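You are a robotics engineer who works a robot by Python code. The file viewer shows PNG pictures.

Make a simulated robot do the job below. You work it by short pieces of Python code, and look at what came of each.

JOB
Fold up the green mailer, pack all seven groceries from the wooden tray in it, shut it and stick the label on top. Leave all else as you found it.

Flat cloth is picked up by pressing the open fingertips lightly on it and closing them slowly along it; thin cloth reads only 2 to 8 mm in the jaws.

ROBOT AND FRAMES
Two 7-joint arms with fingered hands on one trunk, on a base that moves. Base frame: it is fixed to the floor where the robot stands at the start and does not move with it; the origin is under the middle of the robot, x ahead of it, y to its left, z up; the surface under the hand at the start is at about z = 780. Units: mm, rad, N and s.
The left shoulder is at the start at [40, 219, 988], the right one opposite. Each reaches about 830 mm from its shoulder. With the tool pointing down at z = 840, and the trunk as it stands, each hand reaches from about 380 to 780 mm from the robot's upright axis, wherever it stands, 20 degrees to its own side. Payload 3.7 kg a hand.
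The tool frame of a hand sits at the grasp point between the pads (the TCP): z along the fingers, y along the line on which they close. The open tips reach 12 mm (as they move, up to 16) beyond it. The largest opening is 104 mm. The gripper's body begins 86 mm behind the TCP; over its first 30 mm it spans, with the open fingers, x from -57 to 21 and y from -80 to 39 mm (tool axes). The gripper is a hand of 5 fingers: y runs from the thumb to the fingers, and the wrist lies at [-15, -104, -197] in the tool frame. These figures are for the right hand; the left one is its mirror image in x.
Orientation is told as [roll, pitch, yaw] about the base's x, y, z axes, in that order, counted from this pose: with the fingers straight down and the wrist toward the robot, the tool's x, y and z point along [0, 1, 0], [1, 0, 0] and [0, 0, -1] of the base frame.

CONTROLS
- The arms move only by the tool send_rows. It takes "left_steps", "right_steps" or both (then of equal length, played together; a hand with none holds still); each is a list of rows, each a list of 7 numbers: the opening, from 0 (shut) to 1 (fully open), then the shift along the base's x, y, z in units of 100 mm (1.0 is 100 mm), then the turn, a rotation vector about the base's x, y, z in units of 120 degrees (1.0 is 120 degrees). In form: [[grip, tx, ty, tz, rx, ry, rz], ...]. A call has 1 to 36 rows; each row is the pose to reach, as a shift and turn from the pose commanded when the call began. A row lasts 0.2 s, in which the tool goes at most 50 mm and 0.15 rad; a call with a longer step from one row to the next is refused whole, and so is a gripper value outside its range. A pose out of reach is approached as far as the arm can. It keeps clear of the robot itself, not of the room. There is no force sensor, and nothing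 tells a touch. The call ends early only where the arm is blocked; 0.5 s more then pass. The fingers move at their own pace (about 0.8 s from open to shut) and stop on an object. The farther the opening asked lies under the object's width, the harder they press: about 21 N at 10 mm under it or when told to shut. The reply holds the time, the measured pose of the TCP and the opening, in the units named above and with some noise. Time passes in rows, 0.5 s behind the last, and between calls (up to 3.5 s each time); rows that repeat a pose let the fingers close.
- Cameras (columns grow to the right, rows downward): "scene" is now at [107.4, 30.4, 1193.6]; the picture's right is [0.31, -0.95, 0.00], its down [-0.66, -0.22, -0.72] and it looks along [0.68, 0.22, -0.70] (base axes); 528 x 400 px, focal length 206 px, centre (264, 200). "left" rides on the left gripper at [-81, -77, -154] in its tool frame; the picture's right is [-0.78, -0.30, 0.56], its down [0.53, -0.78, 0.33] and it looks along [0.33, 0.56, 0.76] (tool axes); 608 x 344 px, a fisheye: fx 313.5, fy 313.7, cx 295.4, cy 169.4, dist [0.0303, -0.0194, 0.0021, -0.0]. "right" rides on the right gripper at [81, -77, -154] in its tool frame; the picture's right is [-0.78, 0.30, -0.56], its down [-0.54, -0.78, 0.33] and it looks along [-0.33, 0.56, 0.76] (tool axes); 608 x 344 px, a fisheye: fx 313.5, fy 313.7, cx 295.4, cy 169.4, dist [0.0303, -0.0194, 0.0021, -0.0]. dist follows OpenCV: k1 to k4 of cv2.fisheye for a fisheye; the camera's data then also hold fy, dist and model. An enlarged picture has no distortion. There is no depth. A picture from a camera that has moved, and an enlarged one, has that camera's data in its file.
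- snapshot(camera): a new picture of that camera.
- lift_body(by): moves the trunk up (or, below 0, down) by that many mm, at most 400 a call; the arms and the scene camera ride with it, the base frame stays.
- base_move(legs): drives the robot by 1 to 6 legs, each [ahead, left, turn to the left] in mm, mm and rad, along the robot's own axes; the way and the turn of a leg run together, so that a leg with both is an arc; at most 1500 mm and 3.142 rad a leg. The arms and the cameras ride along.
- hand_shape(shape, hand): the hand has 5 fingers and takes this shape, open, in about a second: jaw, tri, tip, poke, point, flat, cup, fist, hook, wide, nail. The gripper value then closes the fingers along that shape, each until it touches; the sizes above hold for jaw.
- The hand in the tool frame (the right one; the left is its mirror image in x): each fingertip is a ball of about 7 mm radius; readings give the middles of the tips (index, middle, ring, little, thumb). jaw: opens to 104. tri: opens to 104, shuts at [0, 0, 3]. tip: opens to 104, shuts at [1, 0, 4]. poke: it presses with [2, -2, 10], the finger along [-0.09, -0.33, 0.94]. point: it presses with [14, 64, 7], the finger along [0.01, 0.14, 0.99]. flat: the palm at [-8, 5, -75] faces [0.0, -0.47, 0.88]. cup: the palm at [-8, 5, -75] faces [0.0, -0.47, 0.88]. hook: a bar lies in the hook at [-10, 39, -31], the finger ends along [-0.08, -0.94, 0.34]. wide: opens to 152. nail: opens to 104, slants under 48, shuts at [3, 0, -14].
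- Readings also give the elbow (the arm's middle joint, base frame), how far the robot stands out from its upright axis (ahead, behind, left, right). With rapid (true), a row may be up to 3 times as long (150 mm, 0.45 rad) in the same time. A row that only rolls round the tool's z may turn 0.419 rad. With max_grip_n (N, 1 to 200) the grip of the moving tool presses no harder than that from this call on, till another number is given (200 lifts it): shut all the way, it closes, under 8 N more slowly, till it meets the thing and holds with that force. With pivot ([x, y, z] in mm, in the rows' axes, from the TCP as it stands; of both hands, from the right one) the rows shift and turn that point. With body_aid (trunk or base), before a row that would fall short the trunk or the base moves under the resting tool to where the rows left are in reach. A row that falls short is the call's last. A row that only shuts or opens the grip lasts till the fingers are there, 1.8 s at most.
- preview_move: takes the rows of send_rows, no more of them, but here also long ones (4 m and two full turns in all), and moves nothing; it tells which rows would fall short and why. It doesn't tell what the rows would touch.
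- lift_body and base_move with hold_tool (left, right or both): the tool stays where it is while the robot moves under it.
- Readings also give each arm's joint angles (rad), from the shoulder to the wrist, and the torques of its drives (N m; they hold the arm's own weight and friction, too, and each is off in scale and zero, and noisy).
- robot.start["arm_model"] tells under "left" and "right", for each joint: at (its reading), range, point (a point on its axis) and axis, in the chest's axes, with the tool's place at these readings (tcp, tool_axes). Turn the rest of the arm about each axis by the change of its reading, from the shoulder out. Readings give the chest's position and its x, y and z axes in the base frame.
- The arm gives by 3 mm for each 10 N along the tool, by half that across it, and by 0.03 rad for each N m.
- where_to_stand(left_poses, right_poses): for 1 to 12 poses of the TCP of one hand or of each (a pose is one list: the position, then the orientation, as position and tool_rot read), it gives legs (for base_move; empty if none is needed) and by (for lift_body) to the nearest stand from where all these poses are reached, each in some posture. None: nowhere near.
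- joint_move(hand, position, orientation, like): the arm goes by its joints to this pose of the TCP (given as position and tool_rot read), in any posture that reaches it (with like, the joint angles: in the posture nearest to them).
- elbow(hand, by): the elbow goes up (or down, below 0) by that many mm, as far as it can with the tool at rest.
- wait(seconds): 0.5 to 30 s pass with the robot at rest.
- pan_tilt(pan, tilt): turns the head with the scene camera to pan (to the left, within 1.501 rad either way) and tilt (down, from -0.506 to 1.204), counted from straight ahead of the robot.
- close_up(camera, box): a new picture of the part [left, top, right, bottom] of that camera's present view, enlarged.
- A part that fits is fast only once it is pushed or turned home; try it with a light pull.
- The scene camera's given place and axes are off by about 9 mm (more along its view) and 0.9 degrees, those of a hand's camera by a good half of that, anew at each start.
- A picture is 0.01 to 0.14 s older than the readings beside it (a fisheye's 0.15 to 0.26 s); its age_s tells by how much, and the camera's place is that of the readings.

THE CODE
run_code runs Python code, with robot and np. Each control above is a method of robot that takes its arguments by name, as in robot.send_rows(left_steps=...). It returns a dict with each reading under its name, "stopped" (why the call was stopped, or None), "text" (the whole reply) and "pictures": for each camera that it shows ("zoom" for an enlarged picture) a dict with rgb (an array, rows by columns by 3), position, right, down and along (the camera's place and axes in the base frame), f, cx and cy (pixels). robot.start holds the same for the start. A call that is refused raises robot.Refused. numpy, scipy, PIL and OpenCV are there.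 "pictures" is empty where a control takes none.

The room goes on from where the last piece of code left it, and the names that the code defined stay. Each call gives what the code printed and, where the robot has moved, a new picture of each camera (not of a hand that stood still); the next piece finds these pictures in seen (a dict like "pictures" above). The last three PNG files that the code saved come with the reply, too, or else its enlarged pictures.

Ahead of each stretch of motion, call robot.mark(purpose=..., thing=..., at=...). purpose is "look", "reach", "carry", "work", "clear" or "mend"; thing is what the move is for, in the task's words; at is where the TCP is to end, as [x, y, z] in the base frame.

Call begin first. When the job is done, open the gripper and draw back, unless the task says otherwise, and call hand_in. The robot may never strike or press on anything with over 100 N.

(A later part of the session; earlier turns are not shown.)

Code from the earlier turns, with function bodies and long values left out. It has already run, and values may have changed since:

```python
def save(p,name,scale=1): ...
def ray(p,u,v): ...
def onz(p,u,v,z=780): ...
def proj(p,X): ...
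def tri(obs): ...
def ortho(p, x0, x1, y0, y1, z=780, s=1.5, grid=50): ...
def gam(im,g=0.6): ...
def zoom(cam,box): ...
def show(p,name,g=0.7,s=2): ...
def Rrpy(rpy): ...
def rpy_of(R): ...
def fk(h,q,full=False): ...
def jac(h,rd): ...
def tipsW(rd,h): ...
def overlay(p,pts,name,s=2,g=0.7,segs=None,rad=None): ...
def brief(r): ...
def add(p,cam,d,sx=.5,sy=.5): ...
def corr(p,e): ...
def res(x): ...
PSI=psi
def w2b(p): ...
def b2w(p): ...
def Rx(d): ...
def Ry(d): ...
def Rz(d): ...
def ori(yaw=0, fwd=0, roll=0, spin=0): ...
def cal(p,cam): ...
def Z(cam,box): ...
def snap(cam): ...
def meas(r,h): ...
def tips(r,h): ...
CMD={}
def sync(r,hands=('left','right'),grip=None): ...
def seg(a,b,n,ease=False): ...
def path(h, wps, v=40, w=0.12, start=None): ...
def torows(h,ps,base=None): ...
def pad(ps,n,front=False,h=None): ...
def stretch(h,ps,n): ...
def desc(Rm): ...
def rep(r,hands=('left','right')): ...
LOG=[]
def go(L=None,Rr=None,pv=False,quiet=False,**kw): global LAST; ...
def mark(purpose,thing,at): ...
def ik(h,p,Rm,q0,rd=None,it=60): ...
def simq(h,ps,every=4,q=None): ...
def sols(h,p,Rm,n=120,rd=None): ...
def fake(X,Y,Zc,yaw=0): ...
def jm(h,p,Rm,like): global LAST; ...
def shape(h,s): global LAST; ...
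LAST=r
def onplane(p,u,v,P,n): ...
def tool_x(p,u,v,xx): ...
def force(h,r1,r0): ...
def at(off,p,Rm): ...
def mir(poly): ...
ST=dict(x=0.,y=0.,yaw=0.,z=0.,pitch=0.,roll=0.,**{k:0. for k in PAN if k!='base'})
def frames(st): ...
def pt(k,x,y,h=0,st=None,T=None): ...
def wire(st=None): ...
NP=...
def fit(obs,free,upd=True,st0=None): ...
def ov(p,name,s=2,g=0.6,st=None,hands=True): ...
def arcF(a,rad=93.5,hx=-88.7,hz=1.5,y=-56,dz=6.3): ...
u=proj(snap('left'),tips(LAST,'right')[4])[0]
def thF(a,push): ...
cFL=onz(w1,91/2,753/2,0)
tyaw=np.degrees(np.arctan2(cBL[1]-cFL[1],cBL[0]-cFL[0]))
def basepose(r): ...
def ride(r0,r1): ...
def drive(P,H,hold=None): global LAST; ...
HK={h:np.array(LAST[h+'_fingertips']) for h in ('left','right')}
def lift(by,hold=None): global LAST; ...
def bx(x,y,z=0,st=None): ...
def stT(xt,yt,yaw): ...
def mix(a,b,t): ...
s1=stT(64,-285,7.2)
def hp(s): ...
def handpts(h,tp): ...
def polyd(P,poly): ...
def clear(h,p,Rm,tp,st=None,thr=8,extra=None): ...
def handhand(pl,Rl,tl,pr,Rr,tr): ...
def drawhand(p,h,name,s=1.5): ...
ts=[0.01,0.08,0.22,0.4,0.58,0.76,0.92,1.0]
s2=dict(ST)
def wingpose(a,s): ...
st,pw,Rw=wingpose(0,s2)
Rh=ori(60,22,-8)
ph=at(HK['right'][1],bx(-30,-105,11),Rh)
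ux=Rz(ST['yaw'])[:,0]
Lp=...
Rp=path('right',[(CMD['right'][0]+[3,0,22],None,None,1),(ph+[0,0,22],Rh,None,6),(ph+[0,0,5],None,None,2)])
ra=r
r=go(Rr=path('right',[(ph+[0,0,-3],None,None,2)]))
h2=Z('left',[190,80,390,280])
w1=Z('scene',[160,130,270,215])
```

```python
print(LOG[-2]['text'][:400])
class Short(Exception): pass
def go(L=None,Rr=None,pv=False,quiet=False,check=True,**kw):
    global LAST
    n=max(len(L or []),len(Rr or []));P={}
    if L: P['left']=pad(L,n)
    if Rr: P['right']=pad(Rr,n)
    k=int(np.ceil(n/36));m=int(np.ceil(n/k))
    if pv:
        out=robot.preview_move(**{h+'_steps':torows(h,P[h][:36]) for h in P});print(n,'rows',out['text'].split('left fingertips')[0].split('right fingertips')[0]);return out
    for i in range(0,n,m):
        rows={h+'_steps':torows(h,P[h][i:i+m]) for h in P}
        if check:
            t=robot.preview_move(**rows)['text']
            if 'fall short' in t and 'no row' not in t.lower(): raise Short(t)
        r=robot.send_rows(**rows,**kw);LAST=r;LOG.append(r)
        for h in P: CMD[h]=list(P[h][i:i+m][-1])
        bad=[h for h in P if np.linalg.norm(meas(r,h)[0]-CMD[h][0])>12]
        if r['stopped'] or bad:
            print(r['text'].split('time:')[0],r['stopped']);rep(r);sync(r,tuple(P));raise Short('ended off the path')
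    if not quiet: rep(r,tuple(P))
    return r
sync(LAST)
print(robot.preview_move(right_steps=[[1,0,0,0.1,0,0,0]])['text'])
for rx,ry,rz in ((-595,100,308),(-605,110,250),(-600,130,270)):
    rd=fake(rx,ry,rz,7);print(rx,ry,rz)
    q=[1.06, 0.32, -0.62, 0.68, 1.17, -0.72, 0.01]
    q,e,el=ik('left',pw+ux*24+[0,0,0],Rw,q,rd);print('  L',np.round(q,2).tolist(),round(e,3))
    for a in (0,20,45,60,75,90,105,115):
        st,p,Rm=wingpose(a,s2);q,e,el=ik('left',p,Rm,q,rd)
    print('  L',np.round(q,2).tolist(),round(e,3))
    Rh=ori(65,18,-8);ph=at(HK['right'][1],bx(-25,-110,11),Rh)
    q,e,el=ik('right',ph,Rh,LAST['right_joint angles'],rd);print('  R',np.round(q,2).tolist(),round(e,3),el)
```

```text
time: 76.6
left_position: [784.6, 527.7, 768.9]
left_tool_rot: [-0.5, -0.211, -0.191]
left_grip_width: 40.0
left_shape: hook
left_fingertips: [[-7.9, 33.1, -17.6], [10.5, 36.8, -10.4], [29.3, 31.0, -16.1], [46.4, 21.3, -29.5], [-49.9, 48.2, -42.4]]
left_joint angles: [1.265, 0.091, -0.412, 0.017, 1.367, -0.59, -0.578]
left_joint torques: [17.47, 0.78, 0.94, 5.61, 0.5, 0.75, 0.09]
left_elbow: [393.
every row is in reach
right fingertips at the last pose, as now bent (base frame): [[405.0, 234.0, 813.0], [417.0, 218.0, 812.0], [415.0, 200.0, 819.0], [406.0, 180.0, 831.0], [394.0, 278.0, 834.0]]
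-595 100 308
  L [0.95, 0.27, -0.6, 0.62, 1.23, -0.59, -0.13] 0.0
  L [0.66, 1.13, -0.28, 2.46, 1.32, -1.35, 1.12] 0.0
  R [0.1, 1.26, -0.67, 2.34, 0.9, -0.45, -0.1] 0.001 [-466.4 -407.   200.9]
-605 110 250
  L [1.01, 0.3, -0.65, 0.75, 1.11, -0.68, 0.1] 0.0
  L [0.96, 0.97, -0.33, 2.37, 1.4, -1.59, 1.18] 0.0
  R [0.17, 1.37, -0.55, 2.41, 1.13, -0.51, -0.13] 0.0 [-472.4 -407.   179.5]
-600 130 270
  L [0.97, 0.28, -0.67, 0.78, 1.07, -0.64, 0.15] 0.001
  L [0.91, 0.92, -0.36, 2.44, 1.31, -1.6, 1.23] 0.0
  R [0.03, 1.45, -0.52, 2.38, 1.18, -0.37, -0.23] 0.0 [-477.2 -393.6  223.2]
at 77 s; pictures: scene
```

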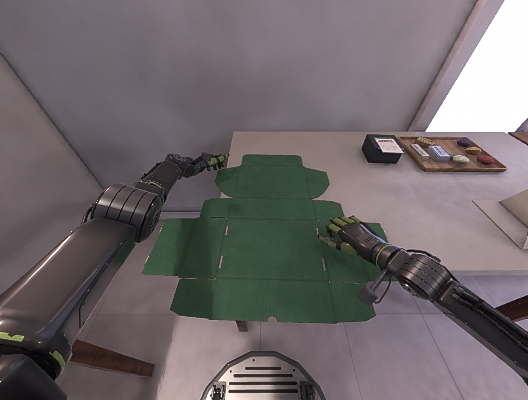

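```python
mark('reach','left wing of the lid',pw)
r=drive((-594,103),7.0,hold='both')
sync(r)
HK={h:np.array(LAST[h+'_fingertips']) for h in ('left','right')};print(HK)
st,pw,Rw=wingpose(0,s2)
Rh=ori(65,18,-8);ph=at(HK['right'][1],bx(-25,-110,11),Rh)
Lp=path('left',[(pw+ux*26+[0,0,10],Rw,None,3),(pw+ux*12+[0,0,-2],None,None,2),(pw+[0,0,-2],None,None,2)])
Rp=path('right',[(ph+[0,0,14],Rh,None,5),(ph+[0,0,4],None,None,2)])
r=go(Lp,Rp);ra=r
r=go(Rr=path('right',[(ph+[0,0,-3],None,None,2)]));print(force('right',r,ra),tips(r,'right')[:3])
h2=Z('left',[190,80,390,280]); ov(h2,'o2.png',1.5,0.5)
u=proj(snap('scene'),tips(r,'left')[0])[0]
w1=Z('scene',[u[0]-50,u[1]-40,u[0]+60,u[1]+45]); ov(w1,'o1.png',2,0.6)
```

```text
leg [30.98807528742396, 6.246654669277811, 0.005348861574954953]
(array([-627.9,   92.9,    0. ]), np.float64(6.922715924607712))
t 77.9 stopped None
 left p [109.7 350.8 -11.9] err [ 0.4  1.7 -0.5] yfr [  0.4  13.7 -27.9] w 40.0 hook q [1.26, 0.09, -0.41, 0.02, 1.36, -0.59, -0.58] elb [-307.  377.  229.]
 right p [-172.8  -71.1   -4.6] err [ 0.2  0.4 -0.4] yfr [ 36.2  23.  -10.7] w 39.9 hook q [-0.09, 0.97, -0.32, 2.26, 0.4, -0.69, 0.32] elb [-525. -374.  123.]
{'left': array([[ -7.9,  33.1, -17.6],
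       [ 10.5,  36.8, -10.4],
       [ 29.3,  31. , -16.1],
       [ 46.4,  21.3, -29.5],
       [-49.9,  48.2, -42.4]]), 'right': array([[  7.7,  33.3, -16. ],
       [ -9.6,  36.7,  -9.9],
       [-27.8,  31. , -16.6],
       [-46.3,  20.5, -30.2],
       [ 49.1,  48.1, -42.2]])}
Traceback (most recent call last):
  File "code49", line 10, in <module>
    r=go(Lp,Rp);ra=r
  File "code48", line 16, in go
    if 'fall short' in t and 'no row' not in t.lower(): raise Short(t)
                                                        ^^^^^^^^^^^^^^
Short: left hand would fall short: row 3 (row 3: the arm is stretched; short by 9.0 mm and 0.0 rad; another posture of the arm reaches the last pose; with body_aid the robot looks for a place from which the rows are in reach)
left fingertips at the last pose, as now bent (base frame): [[786.0, 529.0, 757.0], [795.0, 541.0, 743.0], [794.0, 560.0, 739.0], [788.0, 584.0, 740.0], [787.0, 505.0, 801.0]]
right fingertips at the last pose, as now bent (base frame): [[350.0, 310.0, 798.0], [367.0, 301.0, 796.0], [375.0, 284.0, 803.0], [378.0, 263.0, 815.0], [321.0, 345.0, 822.0]]
at 78 s; pictures: scene
```

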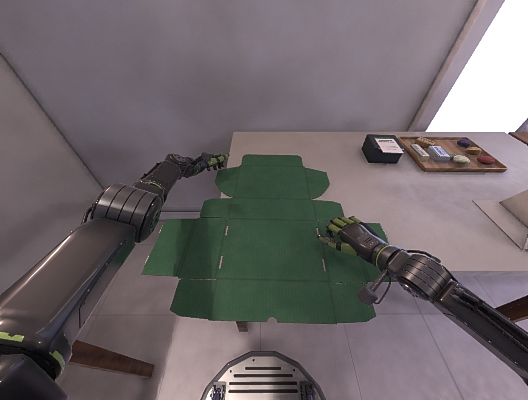

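```python
print([l for l in LAST['text'].split('\n') if not l.startswith(('left','right'))])
r=drive((-594,100),7.0)
print([l for l in r['text'].split('\n') if not l.startswith(('left','right'))])
sync(r)
```

```text
['time: 77.9', 'trunk travel left (down, up): [-326.0, 145.0]', 'robot x, y, heading: [3.8, 508.3, -0.19]', 'stands out: [830.0, 386.0, 333.0, 558.0]', 'chest position: [10.0, 507.8, 1088.5]', 'chest axes: [[0.9818, -0.1899, -0.0023], [0.1899, 0.9818, 0.0008], [0.0021, -0.0012, 1.0]]', 'head pan, tilt: [-0.002, 0.799]', 'cut short: leg 1']
leg [34.55716835778825, 2.9397900989221895, 0.0013488615749549478]
(array([-590.3,  101.5,    0. ]), np.float64(6.980011704120795))
t 79.4 stopped None
 left p [142.3 358.1 -12.5] err [-4.9 -2.1 -0.6] yfr [  0.5  13.7 -27.9] w 40.0 hook q [1.26, 0.09, -0.41, 0.02, 1.36, -0.59, -0.58] elb [-275.  382.  234.]
 right p [-138.   -63.2   -3.9] err [-3.1 -1.2  0.7] yfr [ 36.3  23.1 -10.7] w 39.9 hook q [-0.09, 0.97, -0.32, 2.27, 0.4, -0.69, 0.32] elb [-492. -366.  128.]
['time: 79.4', 'trunk travel left (down, up): [-326.0, 145.0]', 'robot x, y, heading: [42.3, 505.0, -0.189]', 'stands out: [830.0, 386.0, 333.0, 558.0]', 'chest position: [43.0, 505.3, 1088.4]', 'chest axes: [[0.9823, -0.1873, -0.002], [0.1873, 0.9823, 0.0008], [0.0019, -0.0011, 1.0]]', 'head pan, tilt: [-0.002, 0.799]']
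at 79 s; pictures: scene, right, left
```

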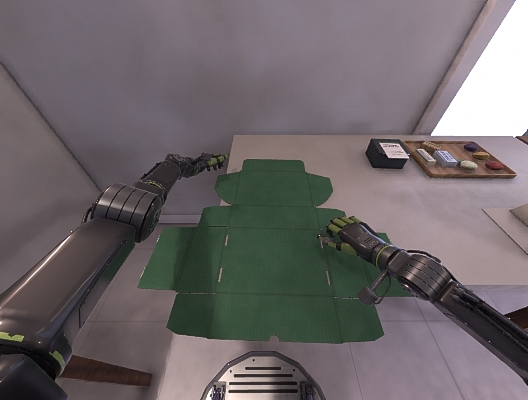

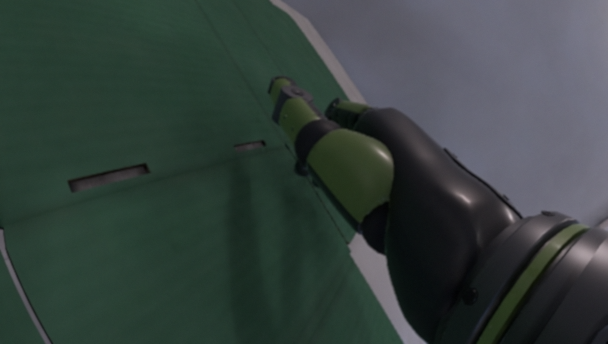

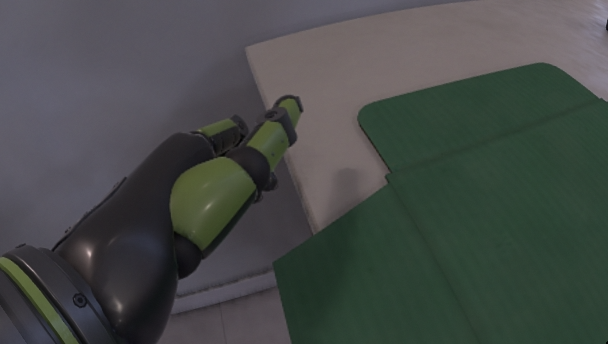

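```python
def basepose(r):
    p=b2w(r['chest position']);p[2]=0;a=r['chest axes'][0];return p,np.degrees(np.arctan2(a[1],a[0])-PSI)
print(basepose(LAST))
Lp=path('left',[(pw+ux*28+[0,0,10],Rw,None,3),(pw+ux*12+[0,0,-2],None,None,2),(pw+[0,0,-2],None,None,2)])
Rp=path('right',[(ph+[0,0,14],Rh,None,5),(ph+[0,0,4],None,None,2)])
r=go(Lp,Rp);ra=r
r=go(Rr=path('right',[(ph+[0,0,-3],None,None,2)]));print(force('right',r,ra),tips(r,'right')[:3])
h2=Z('left',[190,80,390,280]); ov(h2,'o2.png',1.5,0.5)
u=proj(snap('scene'),tips(r,'left')[0])[0]
w1=Z('scene',[u[0]-50,u[1]-40,u[0]+60,u[1]+45]); ov(w1,'o1.png',2,0.6)
```

```text
(array([-589.7,  102. ,    0. ]), np.float64(7.013627382253905))
t 83.7 stopped None
 left p [ 82.6 350.2 -47.3] err [0.4 1.4 0.6] yfr [ -0.   13.9 -27.7] w 40.0 hook q [1.33, 0.5, -1.93, 0.9, 2.35, -0.11, -0.1] elb [-320.  495.  232.]
 right p [-239.2  -19.1   -5.7] err [-1.5 -0.6  1.2] yfr [65.  18.1 -8.2] w 39.9 hook q [0.06, 1.28, -0.64, 2.37, 0.88, -0.45, -0.09] elb [-468. -407.  207.]
t 84.4 stopped None
 right p [-238.   -17.6  -12.2] err [-0.3  0.8  1.7] yfr [65.1 18.4 -8.2] w 39.7 hook q [0.05, 1.26, -0.64, 2.35, 0.87, -0.44, -0.1] elb [-468. -408.  202.]
[-1.  -0.3 -3.3] [[-237.    11.2   12.1]
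 [-217.6    7.7   11.9]
 [-206.1   -5.7   17. ]]
at 84 s; pictures: scene, right, left, o2.png, o1.png
```

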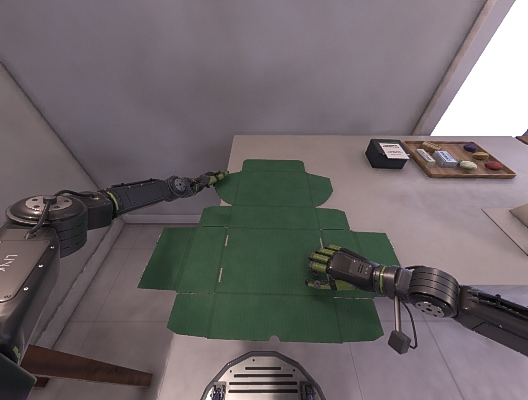

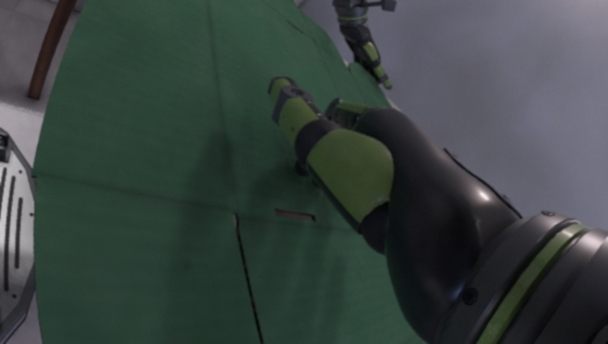

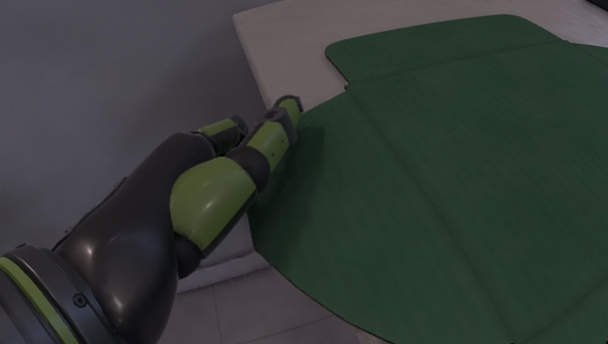

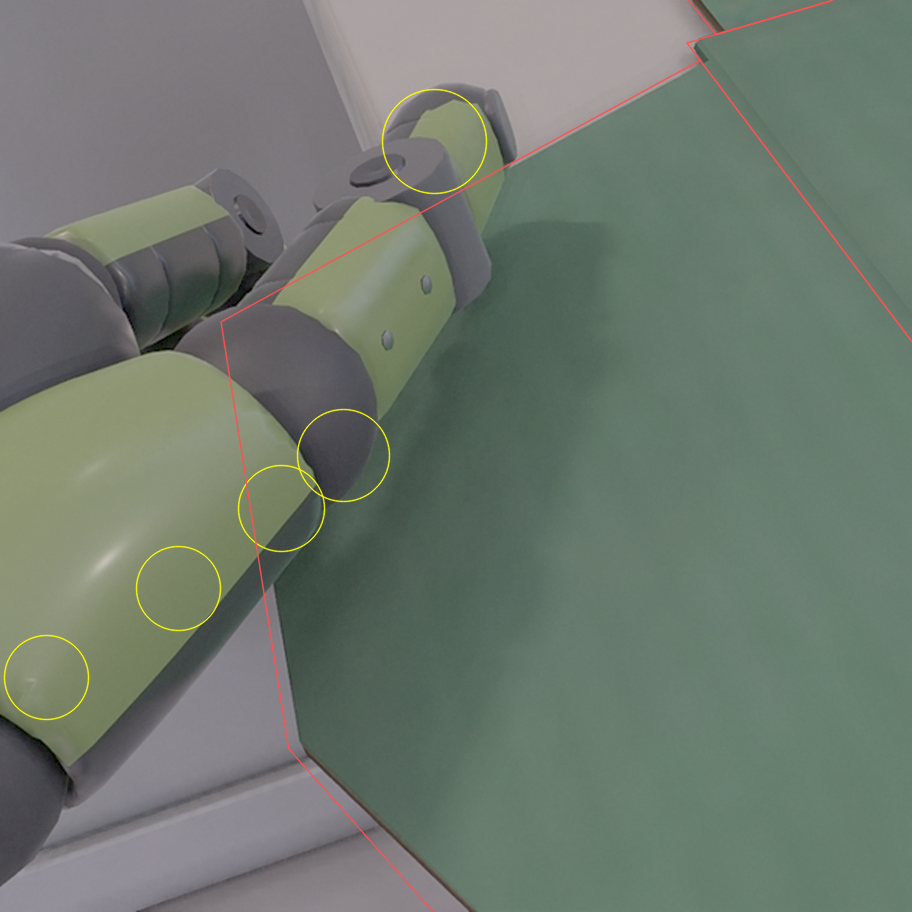

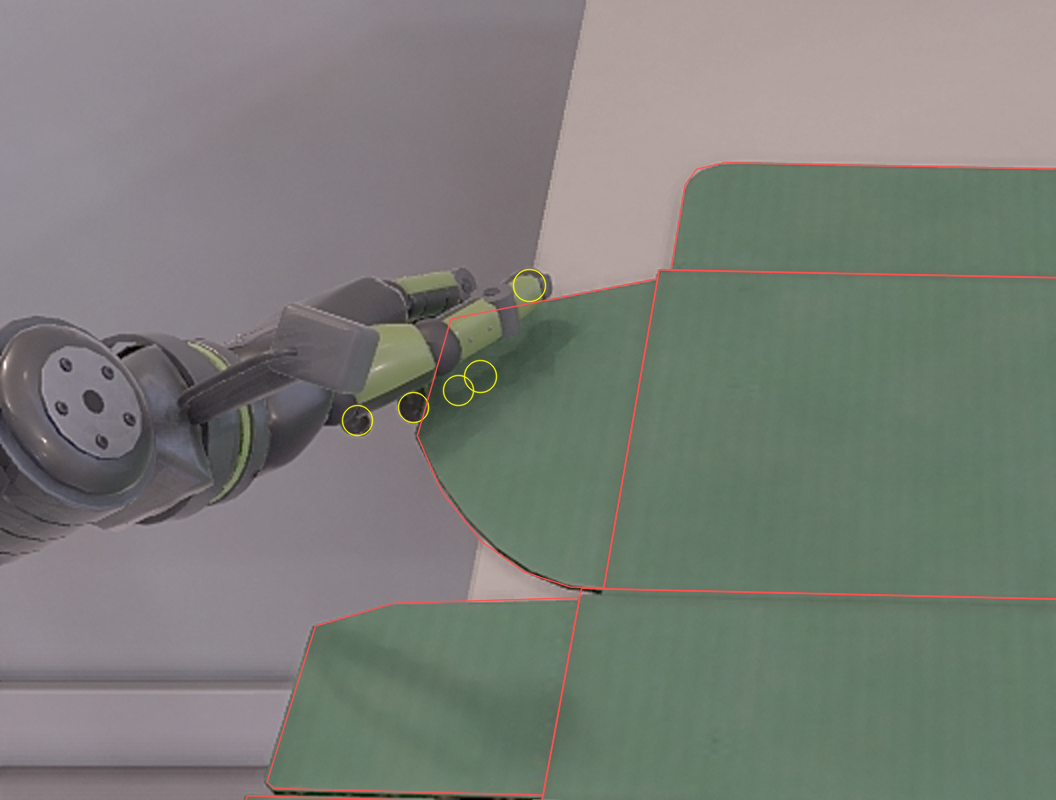

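```python
Lp=path('left',[(wingpose(a,s2)[1],wingpose(a,s2)[2],None,1) for a in (2,5,9,14,19,25)])
mark('work','back wall of the mailer',Lp[-1][0])
r=go(Lp,path('right',[(ph+[0,0,-4.5],None,None,1)]))
ST.update(B=25,lid=2)
w1=Z('scene',[150,90,400,280]); ov(w1,'o1.png',2,0.6)
h1=Z('right',[200,0,480,200]); ov(h1,'o2.png',1.5,0.5)
print(LAST['left_fingertips'])
```

```text
t 85.9 stopped None
 left p [ 62.3 337.6  68.4] err [-1.9 -0.2  0.2] yfr [  0.4  11.4 -28.1] w 40.0 hook q [1.82, 0.52, -2.41, 1.25, 2.41, -0.06, 0.26] elb [-320.  505.  364.]
 right p [-238.   -18.2  -10.6] err [-0.3  0.3  4.8] yfr [64.9 18.8 -8.2] w 40.2 hook q [0.05, 1.27, -0.64, 2.35, 0.87, -0.42, -0.1] elb [-467. -404.  204.]
[[-8.1, 34.3, -17.4], [10.5, 36.8, -10.4], [29.3, 31.0, -16.1], [46.4, 21.3, -29.5], [-49.9, 48.2, -42.4]]
at 86 s; pictures: scene, left, o1.png, o2.png
```

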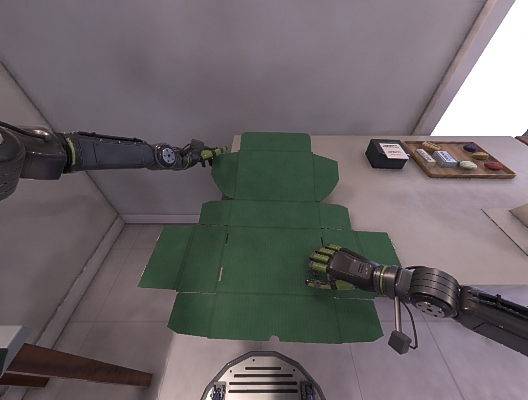

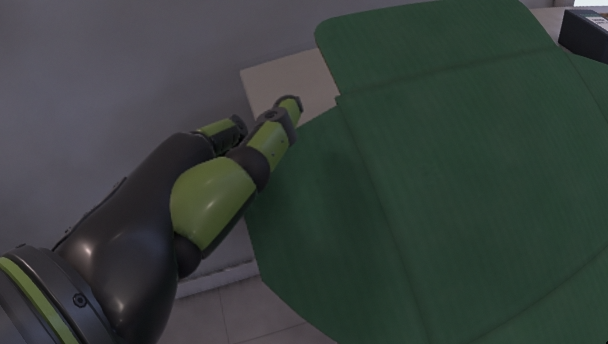

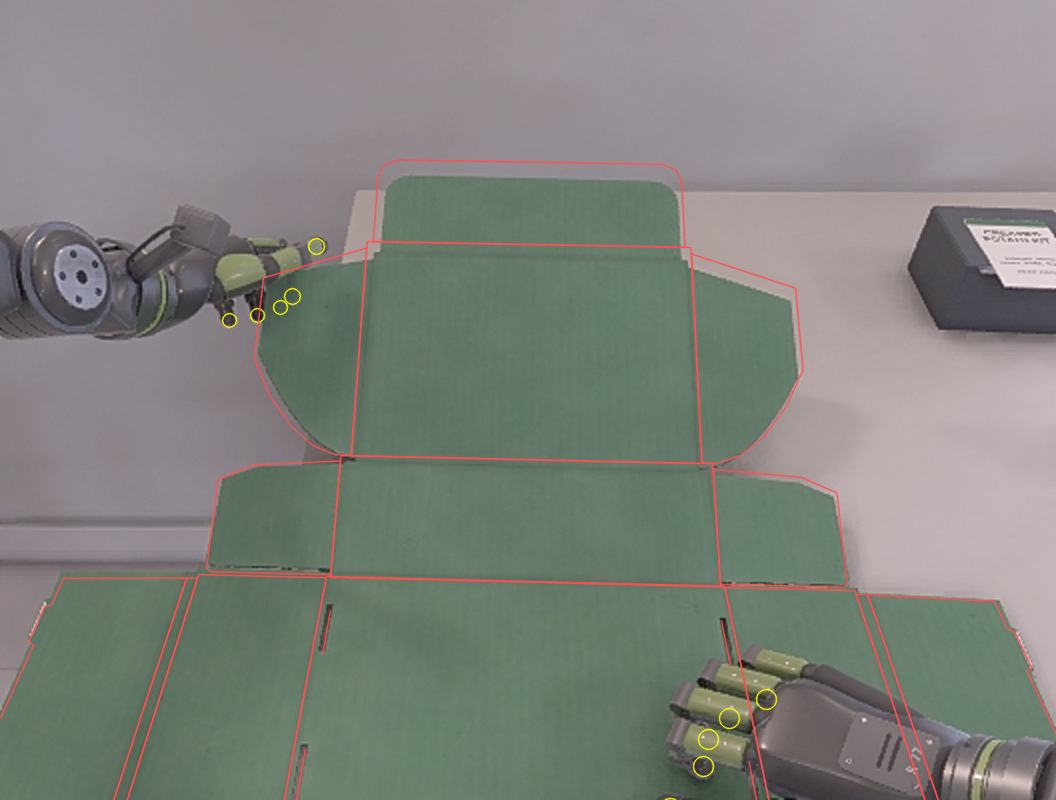

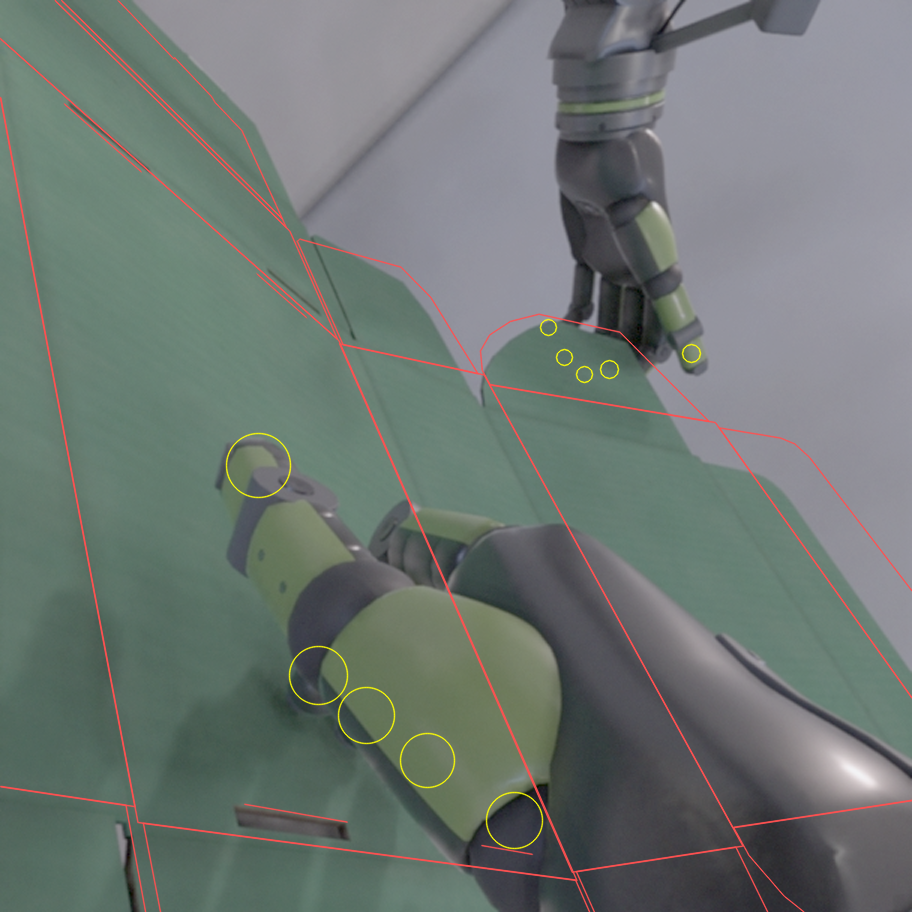

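```python
show(w1,'o1.png',0.6)
fit([(w1,2,dict(sLBf=(330,604),sLBn=(322,651),sRBf=(722,618),sLFf=(305,745),BLc=(330,571),BRc=(720,584),lidLc=(355,459),lidRc=(700,468),lidLf=(375,253),lidRf=(687,261),wR2=(790,300),wR1=(798,378),wL1=(258,350),eBL1=(221,478),eBR1=(834,496),LIb=(62,573),RIb=(1000,600),flapL=(398,177),flapR=(663,182))),
(h1,1.5,dict(BLc=(354,339),lidLc=(484,405),lidLf=(700,458),wL1=(560,322),wL2=(632,340),eBL1=(403,280),sLFn=(70,104),sLFf=(148,170),sLBn=(268,270),sLBf=(318,313)))],['x','y','yaw','B','lid','wL','pitch','roll','z','flap'],upd=False)
Lp=path('left',[(wingpose(a,s2)[1],wingpose(a,s2)[2],None,1) for a in np.arange(32,116,7)])
go(Lp,pv=True);simq('left',Lp,2)
```

```text
{'x': -202.4, 'y': 119.7, 'yaw': 4.9, 'B': 14.0, 'lid': 7.7, 'wL': 15.8, 'pitch': -1.6, 'roll': 0.3, 'z': 2.3, 'flap': 1.2} res {'sLBf': 0.7, 'sLBn': 1.2, 'sRBf': 0.9, 'sLFf': 0.4, 'BLc': 1.3, 'BRc': 2.3, 'lidLc': 1.6, 'lidRc': 0.8, 'lidLf': 6.3, 'lidRf': 1.2, 'wR2': 0.6, 'wR1': 0.3, 'wL1': 8.6, 'eBL1': 1.4, 'eBR1': 0.7, 'LIb': 3.6, 'RIb': 1.9, 'flapL': 2.4, 'flapR': 1.7, 'wL2': 3.1, 'sLFn': 0.7}
12 rows every row is in reach

0 [ 50.1 336.7  96.1] [1.92, 0.54, -2.46, 1.33, 2.43, -0.08, 0.28] 0.0 [-332.  508.  390.]
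2 [ 13.  333.6 144.1] [2.13, 0.59, -2.54, 1.53, 2.23, -0.1, 0.55] 0.056 [-362.  516.  440.]
4 [-32.6 329.7 180.2] [2.28, 0.7, -2.54, 1.72, 1.8, -0.21, 0.96] 0.001 [-403.  542.  458.]
6 [-85.3 325.2 204.4] [2.42, 0.83, -2.54, 1.92, 1.65, -0.32, 1.11] 0.001 [-446.  566.  466.]
8 [-142.2  320.3  215.1] [2.54, 0.97, -2.54, 2.12, 1.55, -0.44, 1.2] 0.001 [-489.  590.  457.]
10 [-199.8  315.3  211.9] [2.64, 1.14, -2.54, 2.31, 1.47, -0.59, 1.26] 0.001 [-529.  613.  428.]
11 [-227.8  312.9  205.1] [2.67, 1.23, -2.54, 2.4, 1.43, -0.67, 1.28] 0.001 [-546.  624.  406.]
at 86 s; pictures: scene, o1.png
```

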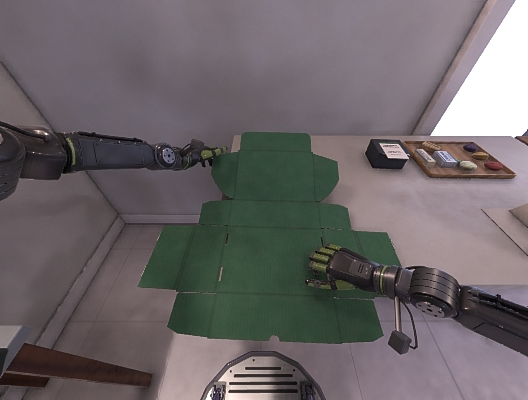

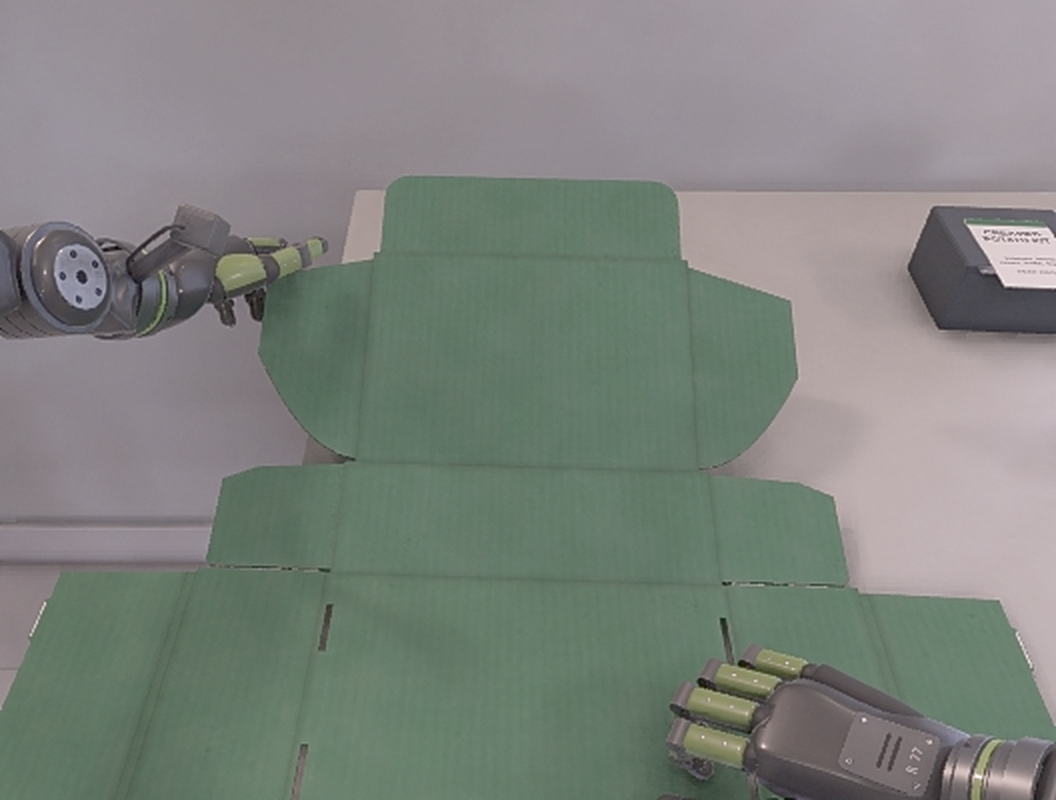

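```python
def wingpose2(a,s):
    # a: wall angle; lid and wing carry their elastic bend
    st=dict(s,B=a,lid=np.interp(a,[14,25],[7.7,11]),wL=np.interp(a,[14,30],[15,14]))
    Rm=ori(np.interp(a,[14,70,120],[0,0,-12]),np.interp(a,[14,120],[11.5,0]),np.interp(a,[14,70,120],[-28,-30,-42]))
    P=pt('wL',np.interp(a,[14,35],[336,342]),np.interp(a,[14,35],[192,179]),np.interp(a,[14,32],[-16,-11]),st=st);return st,at(HK['left'][0],P,Rm),Rm
print(CMD['left'][0]);q=LAST['left_joint angles']
for a in (16,25,35,45,55,65,75,90,105,115,122):
    st,p,Rm=wingpose2(a,s2);q,e,el=ik('left',p,Rm,q)
    print(' ',a,p,np.round(q,2).tolist(),round(e,3),clear('left',p,Rm,HK['left'],st,extra=el),clear('right',*CMD['right'][:2],HK['right'],st,thr=0))
Lp=path('left',[(*wingpose2(a,s2)[1:],None,1) for a in np.arange(22,123,7)])
go(Lp,pv=True)
```

```text
[ 64.2 337.8  68.2]
  16 [ 67.8 336.5  63.3] [1.77, 0.53, -2.35, 1.2, 2.4, -0.1, 0.23] 0.0 ['wL:f0_7=3'] ['base:f0_8=-2', 'base:f1_8=-4', 'table:f1_8=-1']
  25 [ 49.6 329.  104.7] [1.94, 0.53, -2.46, 1.34, 2.43, -0.09, 0.31] 0.0 ['wL:f0_8=3'] ['base:f0_8=-2', 'base:f1_8=-4', 'table:f1_8=-1']
  35 [ 26.6 320.5 140.6] [2.09, 0.54, -2.54, 1.47, 2.39, -0.1, 0.42] 0.015 ['wL:f0_8=1'] ['base:f0_8=-2', 'base:f1_8=-4', 'table:f1_8=-1']
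  45 [ -4.7 317.7 169.8] [2.21, 0.61, -2.54, 1.61, 2.08, -0.15, 0.74] 0.025 ['wL:f0_8=1'] ['base:f0_8=-2', 'base:f1_8=-4', 'table:f1_8=-1']
  55 [-40.4 314.6 193.2] [2.31, 0.69, -2.54, 1.75, 1.86, -0.22, 0.95] 0.001 ['wL:f0_8=1'] ['base:f0_8=-2', 'base:f1_8=-4', 'table:f1_8=-1']
  65 [-79.6 311.1 210.1] [2.42, 0.78, -2.54, 1.9, 1.74, -0.29, 1.07] 0.001 ['wL:f0_8=1'] ['base:f0_8=-2', 'base:f1_8=-4', 'table:f1_8=-1']
  75 [-121.1  307.7  220.1] [2.5, 0.89, -2.54, 2.03, 1.74, -0.35, 1.06] 0.001 ['wL:f0_8=1'] ['base:f0_8=-2', 'base:f1_8=-4', 'table:f1_8=-1']
  90 [-184.8  303.   221.4] [2.58, 1.1, -2.54, 2.19, 1.8, -0.44, 0.93] 0.001 ['wL:f0_8=1', 'wL:f1_8=6', 'wL:f2_8=7'] ['base:f0_8=-2', 'base:f1_8=-4', 'table:f1_8=-1']
  105 [-246.4  298.7  206.4] [2.61, 1.35, -2.54, 2.35, 1.82, -0.57, 0.83] 0.001 ['wL:f0_8=1', 'wL:f1_8=1', 'wL:f2_8=1'] ['base:f0_8=-2', 'base:f1_8=-4', 'table:f1_8=-1']
  115 [-284.2  296.3  187.8] [2.59, 1.52, -2.54, 2.43, 1.82, -0.66, 0.74] 0.001 ['wL:f0_8=1', 'wL:f1_8=-2', 'wL:f2_8=-3'] ['base:f0_8=-2', 'base:f1_8=-4', 'table:f1_8=-1']
  122 [-308.3  294.6  170.9] [2.56, 1.65, -2.54, 2.48, 1.79, -0.72, 0.68] 0.001 ['wL:f0_8=1', 'wL:f1_8=-5', 'wL:f2_8=-6'] ['base:f0_8=-2', 'base:f1_8=-4', 'table:f1_8=-1']
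15 rows every row is in reach
at 86 s; pictures: scene
```

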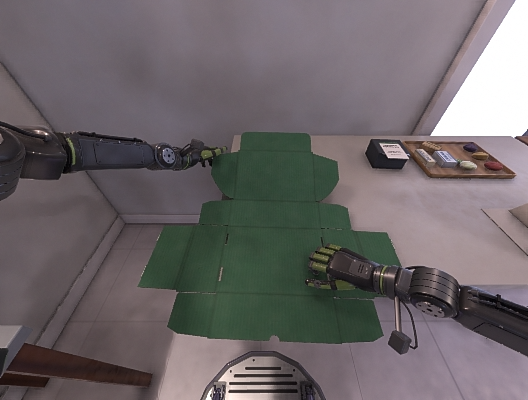

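```python
Lp=path('left',[(*wingpose2(a,s2)[1:],None,1) for a in (19,25,32,39,46,53,60)])
mark('work','back wall of the mailer',Lp[-1][0])
r=go(Lp)
ST.update(wingpose2(60,s2)[0])
w1=Z('scene',[130,40,420,290]); ov(w1,'o1.png',2,0.6)
h1=Z('right',[200,0,480,200]); ov(h1,'o2.png',1.5,0.5)
print(LAST['left_fingertips'])
```

```text
t 87.8 stopped None
 left p [-60.1 313.1 201.9] err [-0.4  0.3 -0.6] yfr [  0.1   6.9 -29.7] w 40.0 hook q [2.39, 0.71, -2.57, 1.83, 1.8, -0.22, 1.03] elb [-419.  543.  479.]
[[-8.8, 33.4, -17.0], [10.5, 36.8, -10.4], [29.3, 31.0, -16.1], [46.4, 21.3, -29.5], [-49.9, 48.2, -42.4]]
at 88 s; pictures: scene, left, o1.png, o2.png
```

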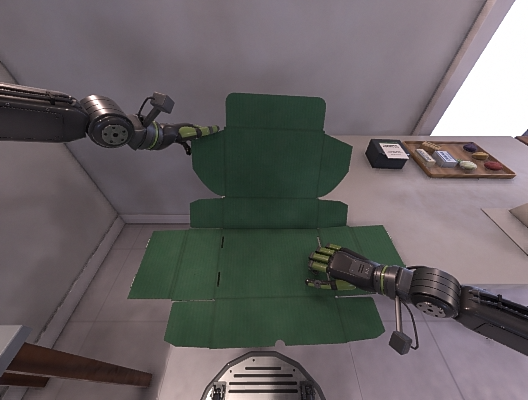

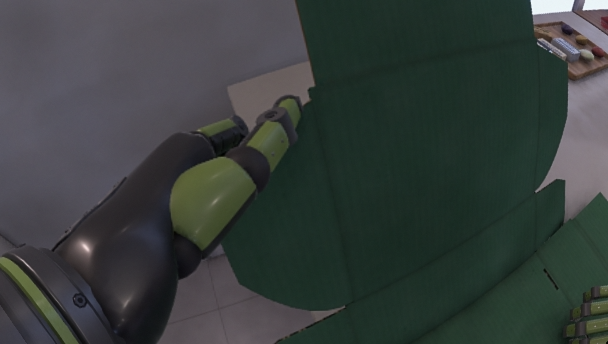

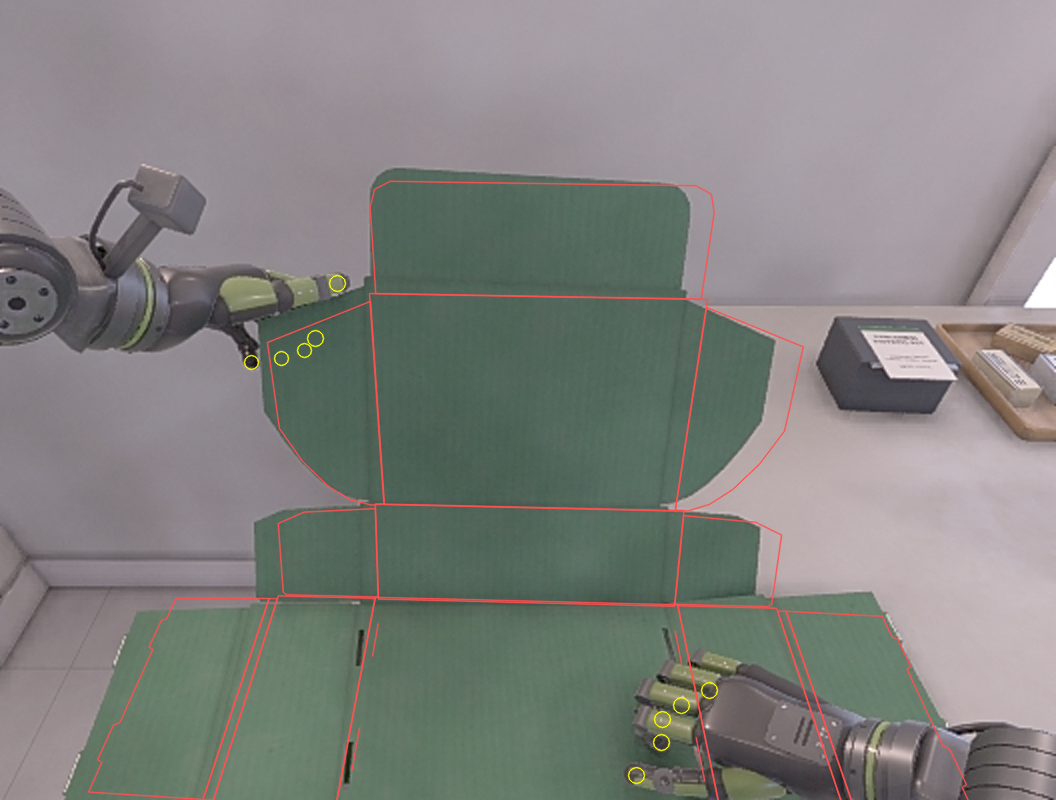

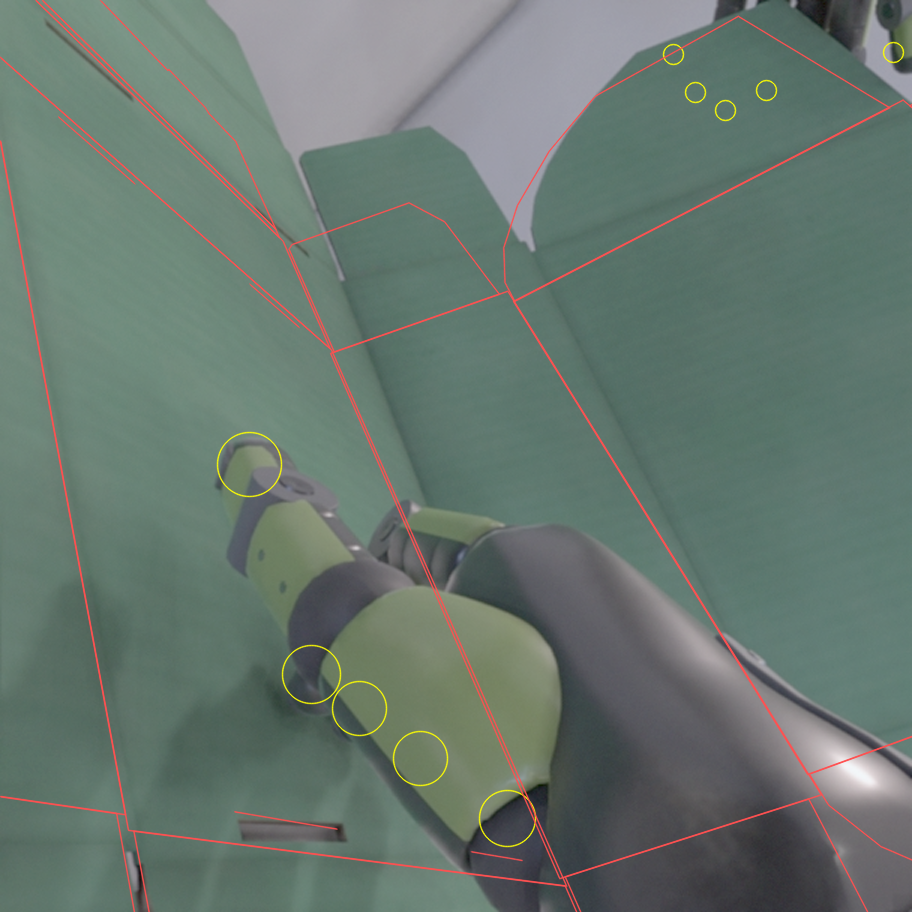

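```python
w2=Z('scene',[110,180,410,360]); show(w2,'o1.png',0.6); show(w1,'o2.png',0.6)
```

```text
at 88 s; pictures: o1.png, o2.png
```

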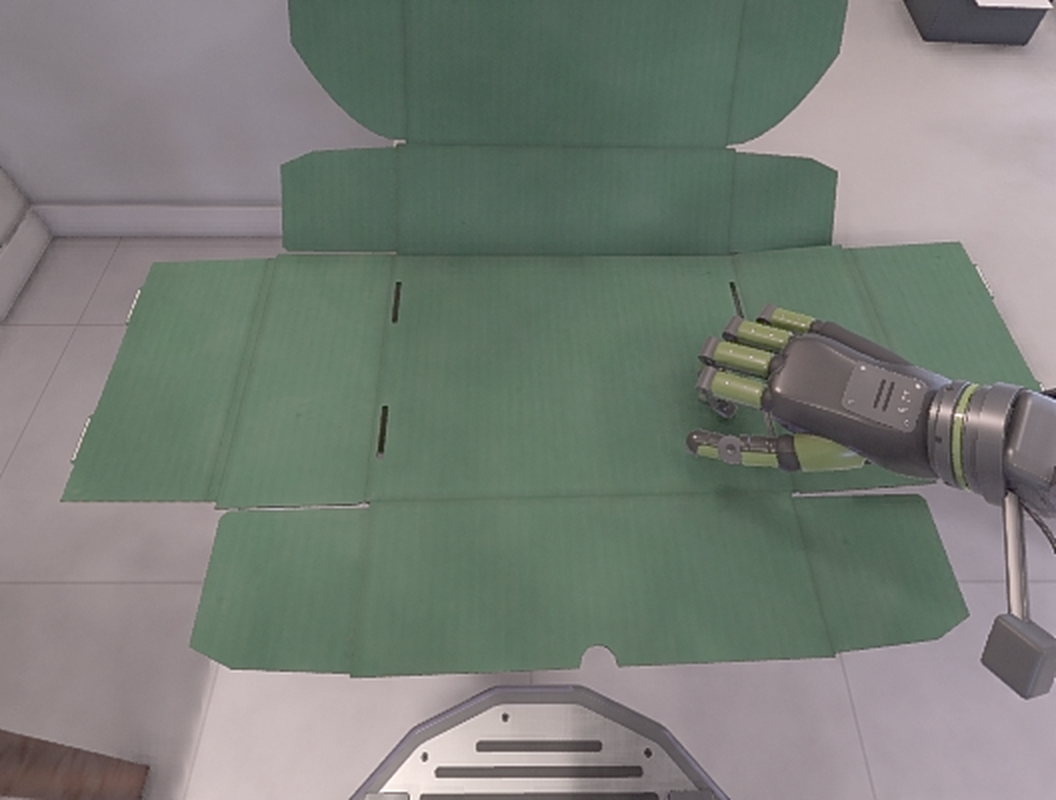

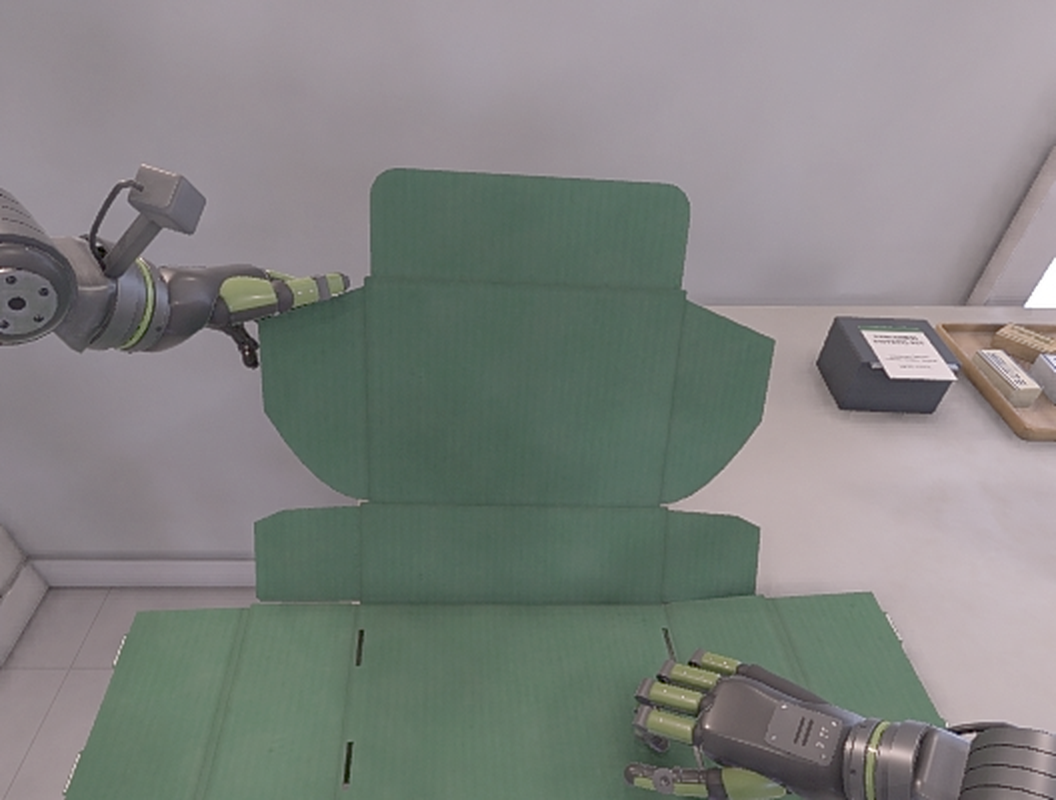

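```python
sf=fit([(w2,2,dict(sLBf=(399,282),sLBn=(394,322),sLFf=(385,406),sLFn=(380,457),sRBf=(732,282),FLc=(369,503),FRc=(793,493),BLc=(396,253),BRc=(735,254),LIb=(152,263),LIf=(61,501),RIb=(960,242),FWl=(351,677),FWr=(836,655),notchL=(580,668),notchR=(619,666),eFL1=(190,645),eFR1=(970,614),eBL1=(281,165),eBR1=(838,171))),
(w1,2,dict(lidLc=(369,501),lidRc=(660,504),lidLf=(365,277),lidRf=(686,290),wR2=(775,341),wR1=(762,420),wL1=(264,410),flapL=(388,168),flapR=(672,184))),
(h1,1.5,dict(BLc=(344,280),lidLc=(534,251),wL1=(637,52),eBL1=(430,127),sLFn=(47,24),sLFf=(132,98),sLBf=(308,254)))],['x','y','yaw','B','lid','wL','pitch','roll','z','RO'],upd=False)
T=frames(sf);print([pt(*NP[k],T=T) for k in ('FLc','FRc','BLc','BRc')])
print((np.linalg.inv(T['wL'])@np.c_[tips(LAST,'left'),np.ones(5)].T).T)
print((np.linalg.inv(T['base'])@np.c_[tips(LAST,'right'),np.ones(5)].T).T, force('right',LAST,ra))
```

```text
{'x': -214.3, 'y': 121.9, 'yaw': 9.5, 'B': 51.8, 'lid': 6.7, 'wL': 13.7, 'pitch': -1.9, 'roll': 3.9, 'z': 12.1, 'RO': 7.9} res {'sLBf': 2.1, 'sLBn': 1.5, 'sLFf': 3.1, 'sLFn': 3.3, 'sRBf': 1.4, 'FLc': 0.7, 'FRc': 1.0, 'BLc': 2.4, 'BRc': 5.3, 'LIb': 6.6, 'LIf': 3.9, 'RIb': 0.5, 'FWl': 0.9, 'FWr': 1.1, 'notchL': 1.3, 'notchR': 0.6, 'eFL1': 1.2, 'eFR1': 0.7, 'eBL1': 4.8, 'eBR1': 2.3, 'lidLc': 3.4, 'lidRc': 2.4, 'lidLf': 1.5, 'lidRf': 0.8, 'wR2': 3.0, 'wR1': 0.6, 'wL1': 5.9, 'flapL': 0.8, 'flapR': 5.7}
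[array([-335. ,  244.1,   21.4]), array([-287.9,  -33.3,    2.3]), array([-140.9,  276.6,   27.9]), array([-93.7,  -0.8,   8.9])]
[[327.4 174.5  -2.2   1. ]
 [316.9 182.8 -17.9   1. ]
 [309.8 201.4 -22.7   1. ]
 [306.5 224.9 -21.4   1. ]
 [370.6 157.8  18.    1. ]]
[[ -42.4 -104.5   12.9    1. ]
 [ -23.5 -110.1   11.4    1. ]
 [ -14.7 -126.    18.5    1. ]
 [  -8.5 -146.6   31.7    1. ]
 [ -76.   -72.9   35.1    1. ]] [  3.4   1.4 -12.2]
at 88 s; pictures: none, as the robot has not moved
```

```python
ST.update(x=-214.3,y=122,yaw=9.5,B=54,lid=7,wL=14,pitch=0,roll=0,z=0,RO=0)
Rh2=ori(62,24,-9);ph2=at(HK['right'][1],bx(20,105,11),Rh2)
for a in (100,115,122):
    st,p,Rm=wingpose2(a,ST);print(clear('right',ph2,Rh2,HK['right'],st,thr=15),handhand(p,Rm,HK['left'],ph2,Rh2,HK['right']))
Rp=path('right',[(ph2+[0,0,-3],Rh2,None,8)])
mark('mend','floor of the mailer, to hold it down',ph2)
r=go(Rr=Rp)
w1=Z('scene',[110,70,420,360]); ov(w1,'o1.png',2,0.6);show(w1,'o2.png',0.6)
```

```text
['base:f0_8=2', 'base:f1_8=1', 'base:f2_8=7', 'table:f1_8=4'] (151, 'f1_8', 'f1_1')
['base:f0_8=2', 'base:f1_8=1', 'base:f2_8=7', 'table:f1_8=4'] (124, 'f1_8', 'f0_1')
['base:f0_8=2', 'base:f1_8=1', 'base:f2_8=7', 'B:f3_2=8', 'lid:f2_1=14', 'lid:f3_0=4', 'lid:palm=7', 'table:f1_8=4'] (113, 'f1_8', 'palm')
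t 90.0 stopped None
 right p [-231.7  206.9  -14.4] err [-0.9  1.4  2.8] yfr [61.7 23.9 -9.2] w 39.7 hook q [0.23, 0.35, -0.88, 2.17, 0.23, -0.96, 0.03] elb [-436. -196.   16.]
at 90 s; pictures: scene, right, o1.png, o2.png
```

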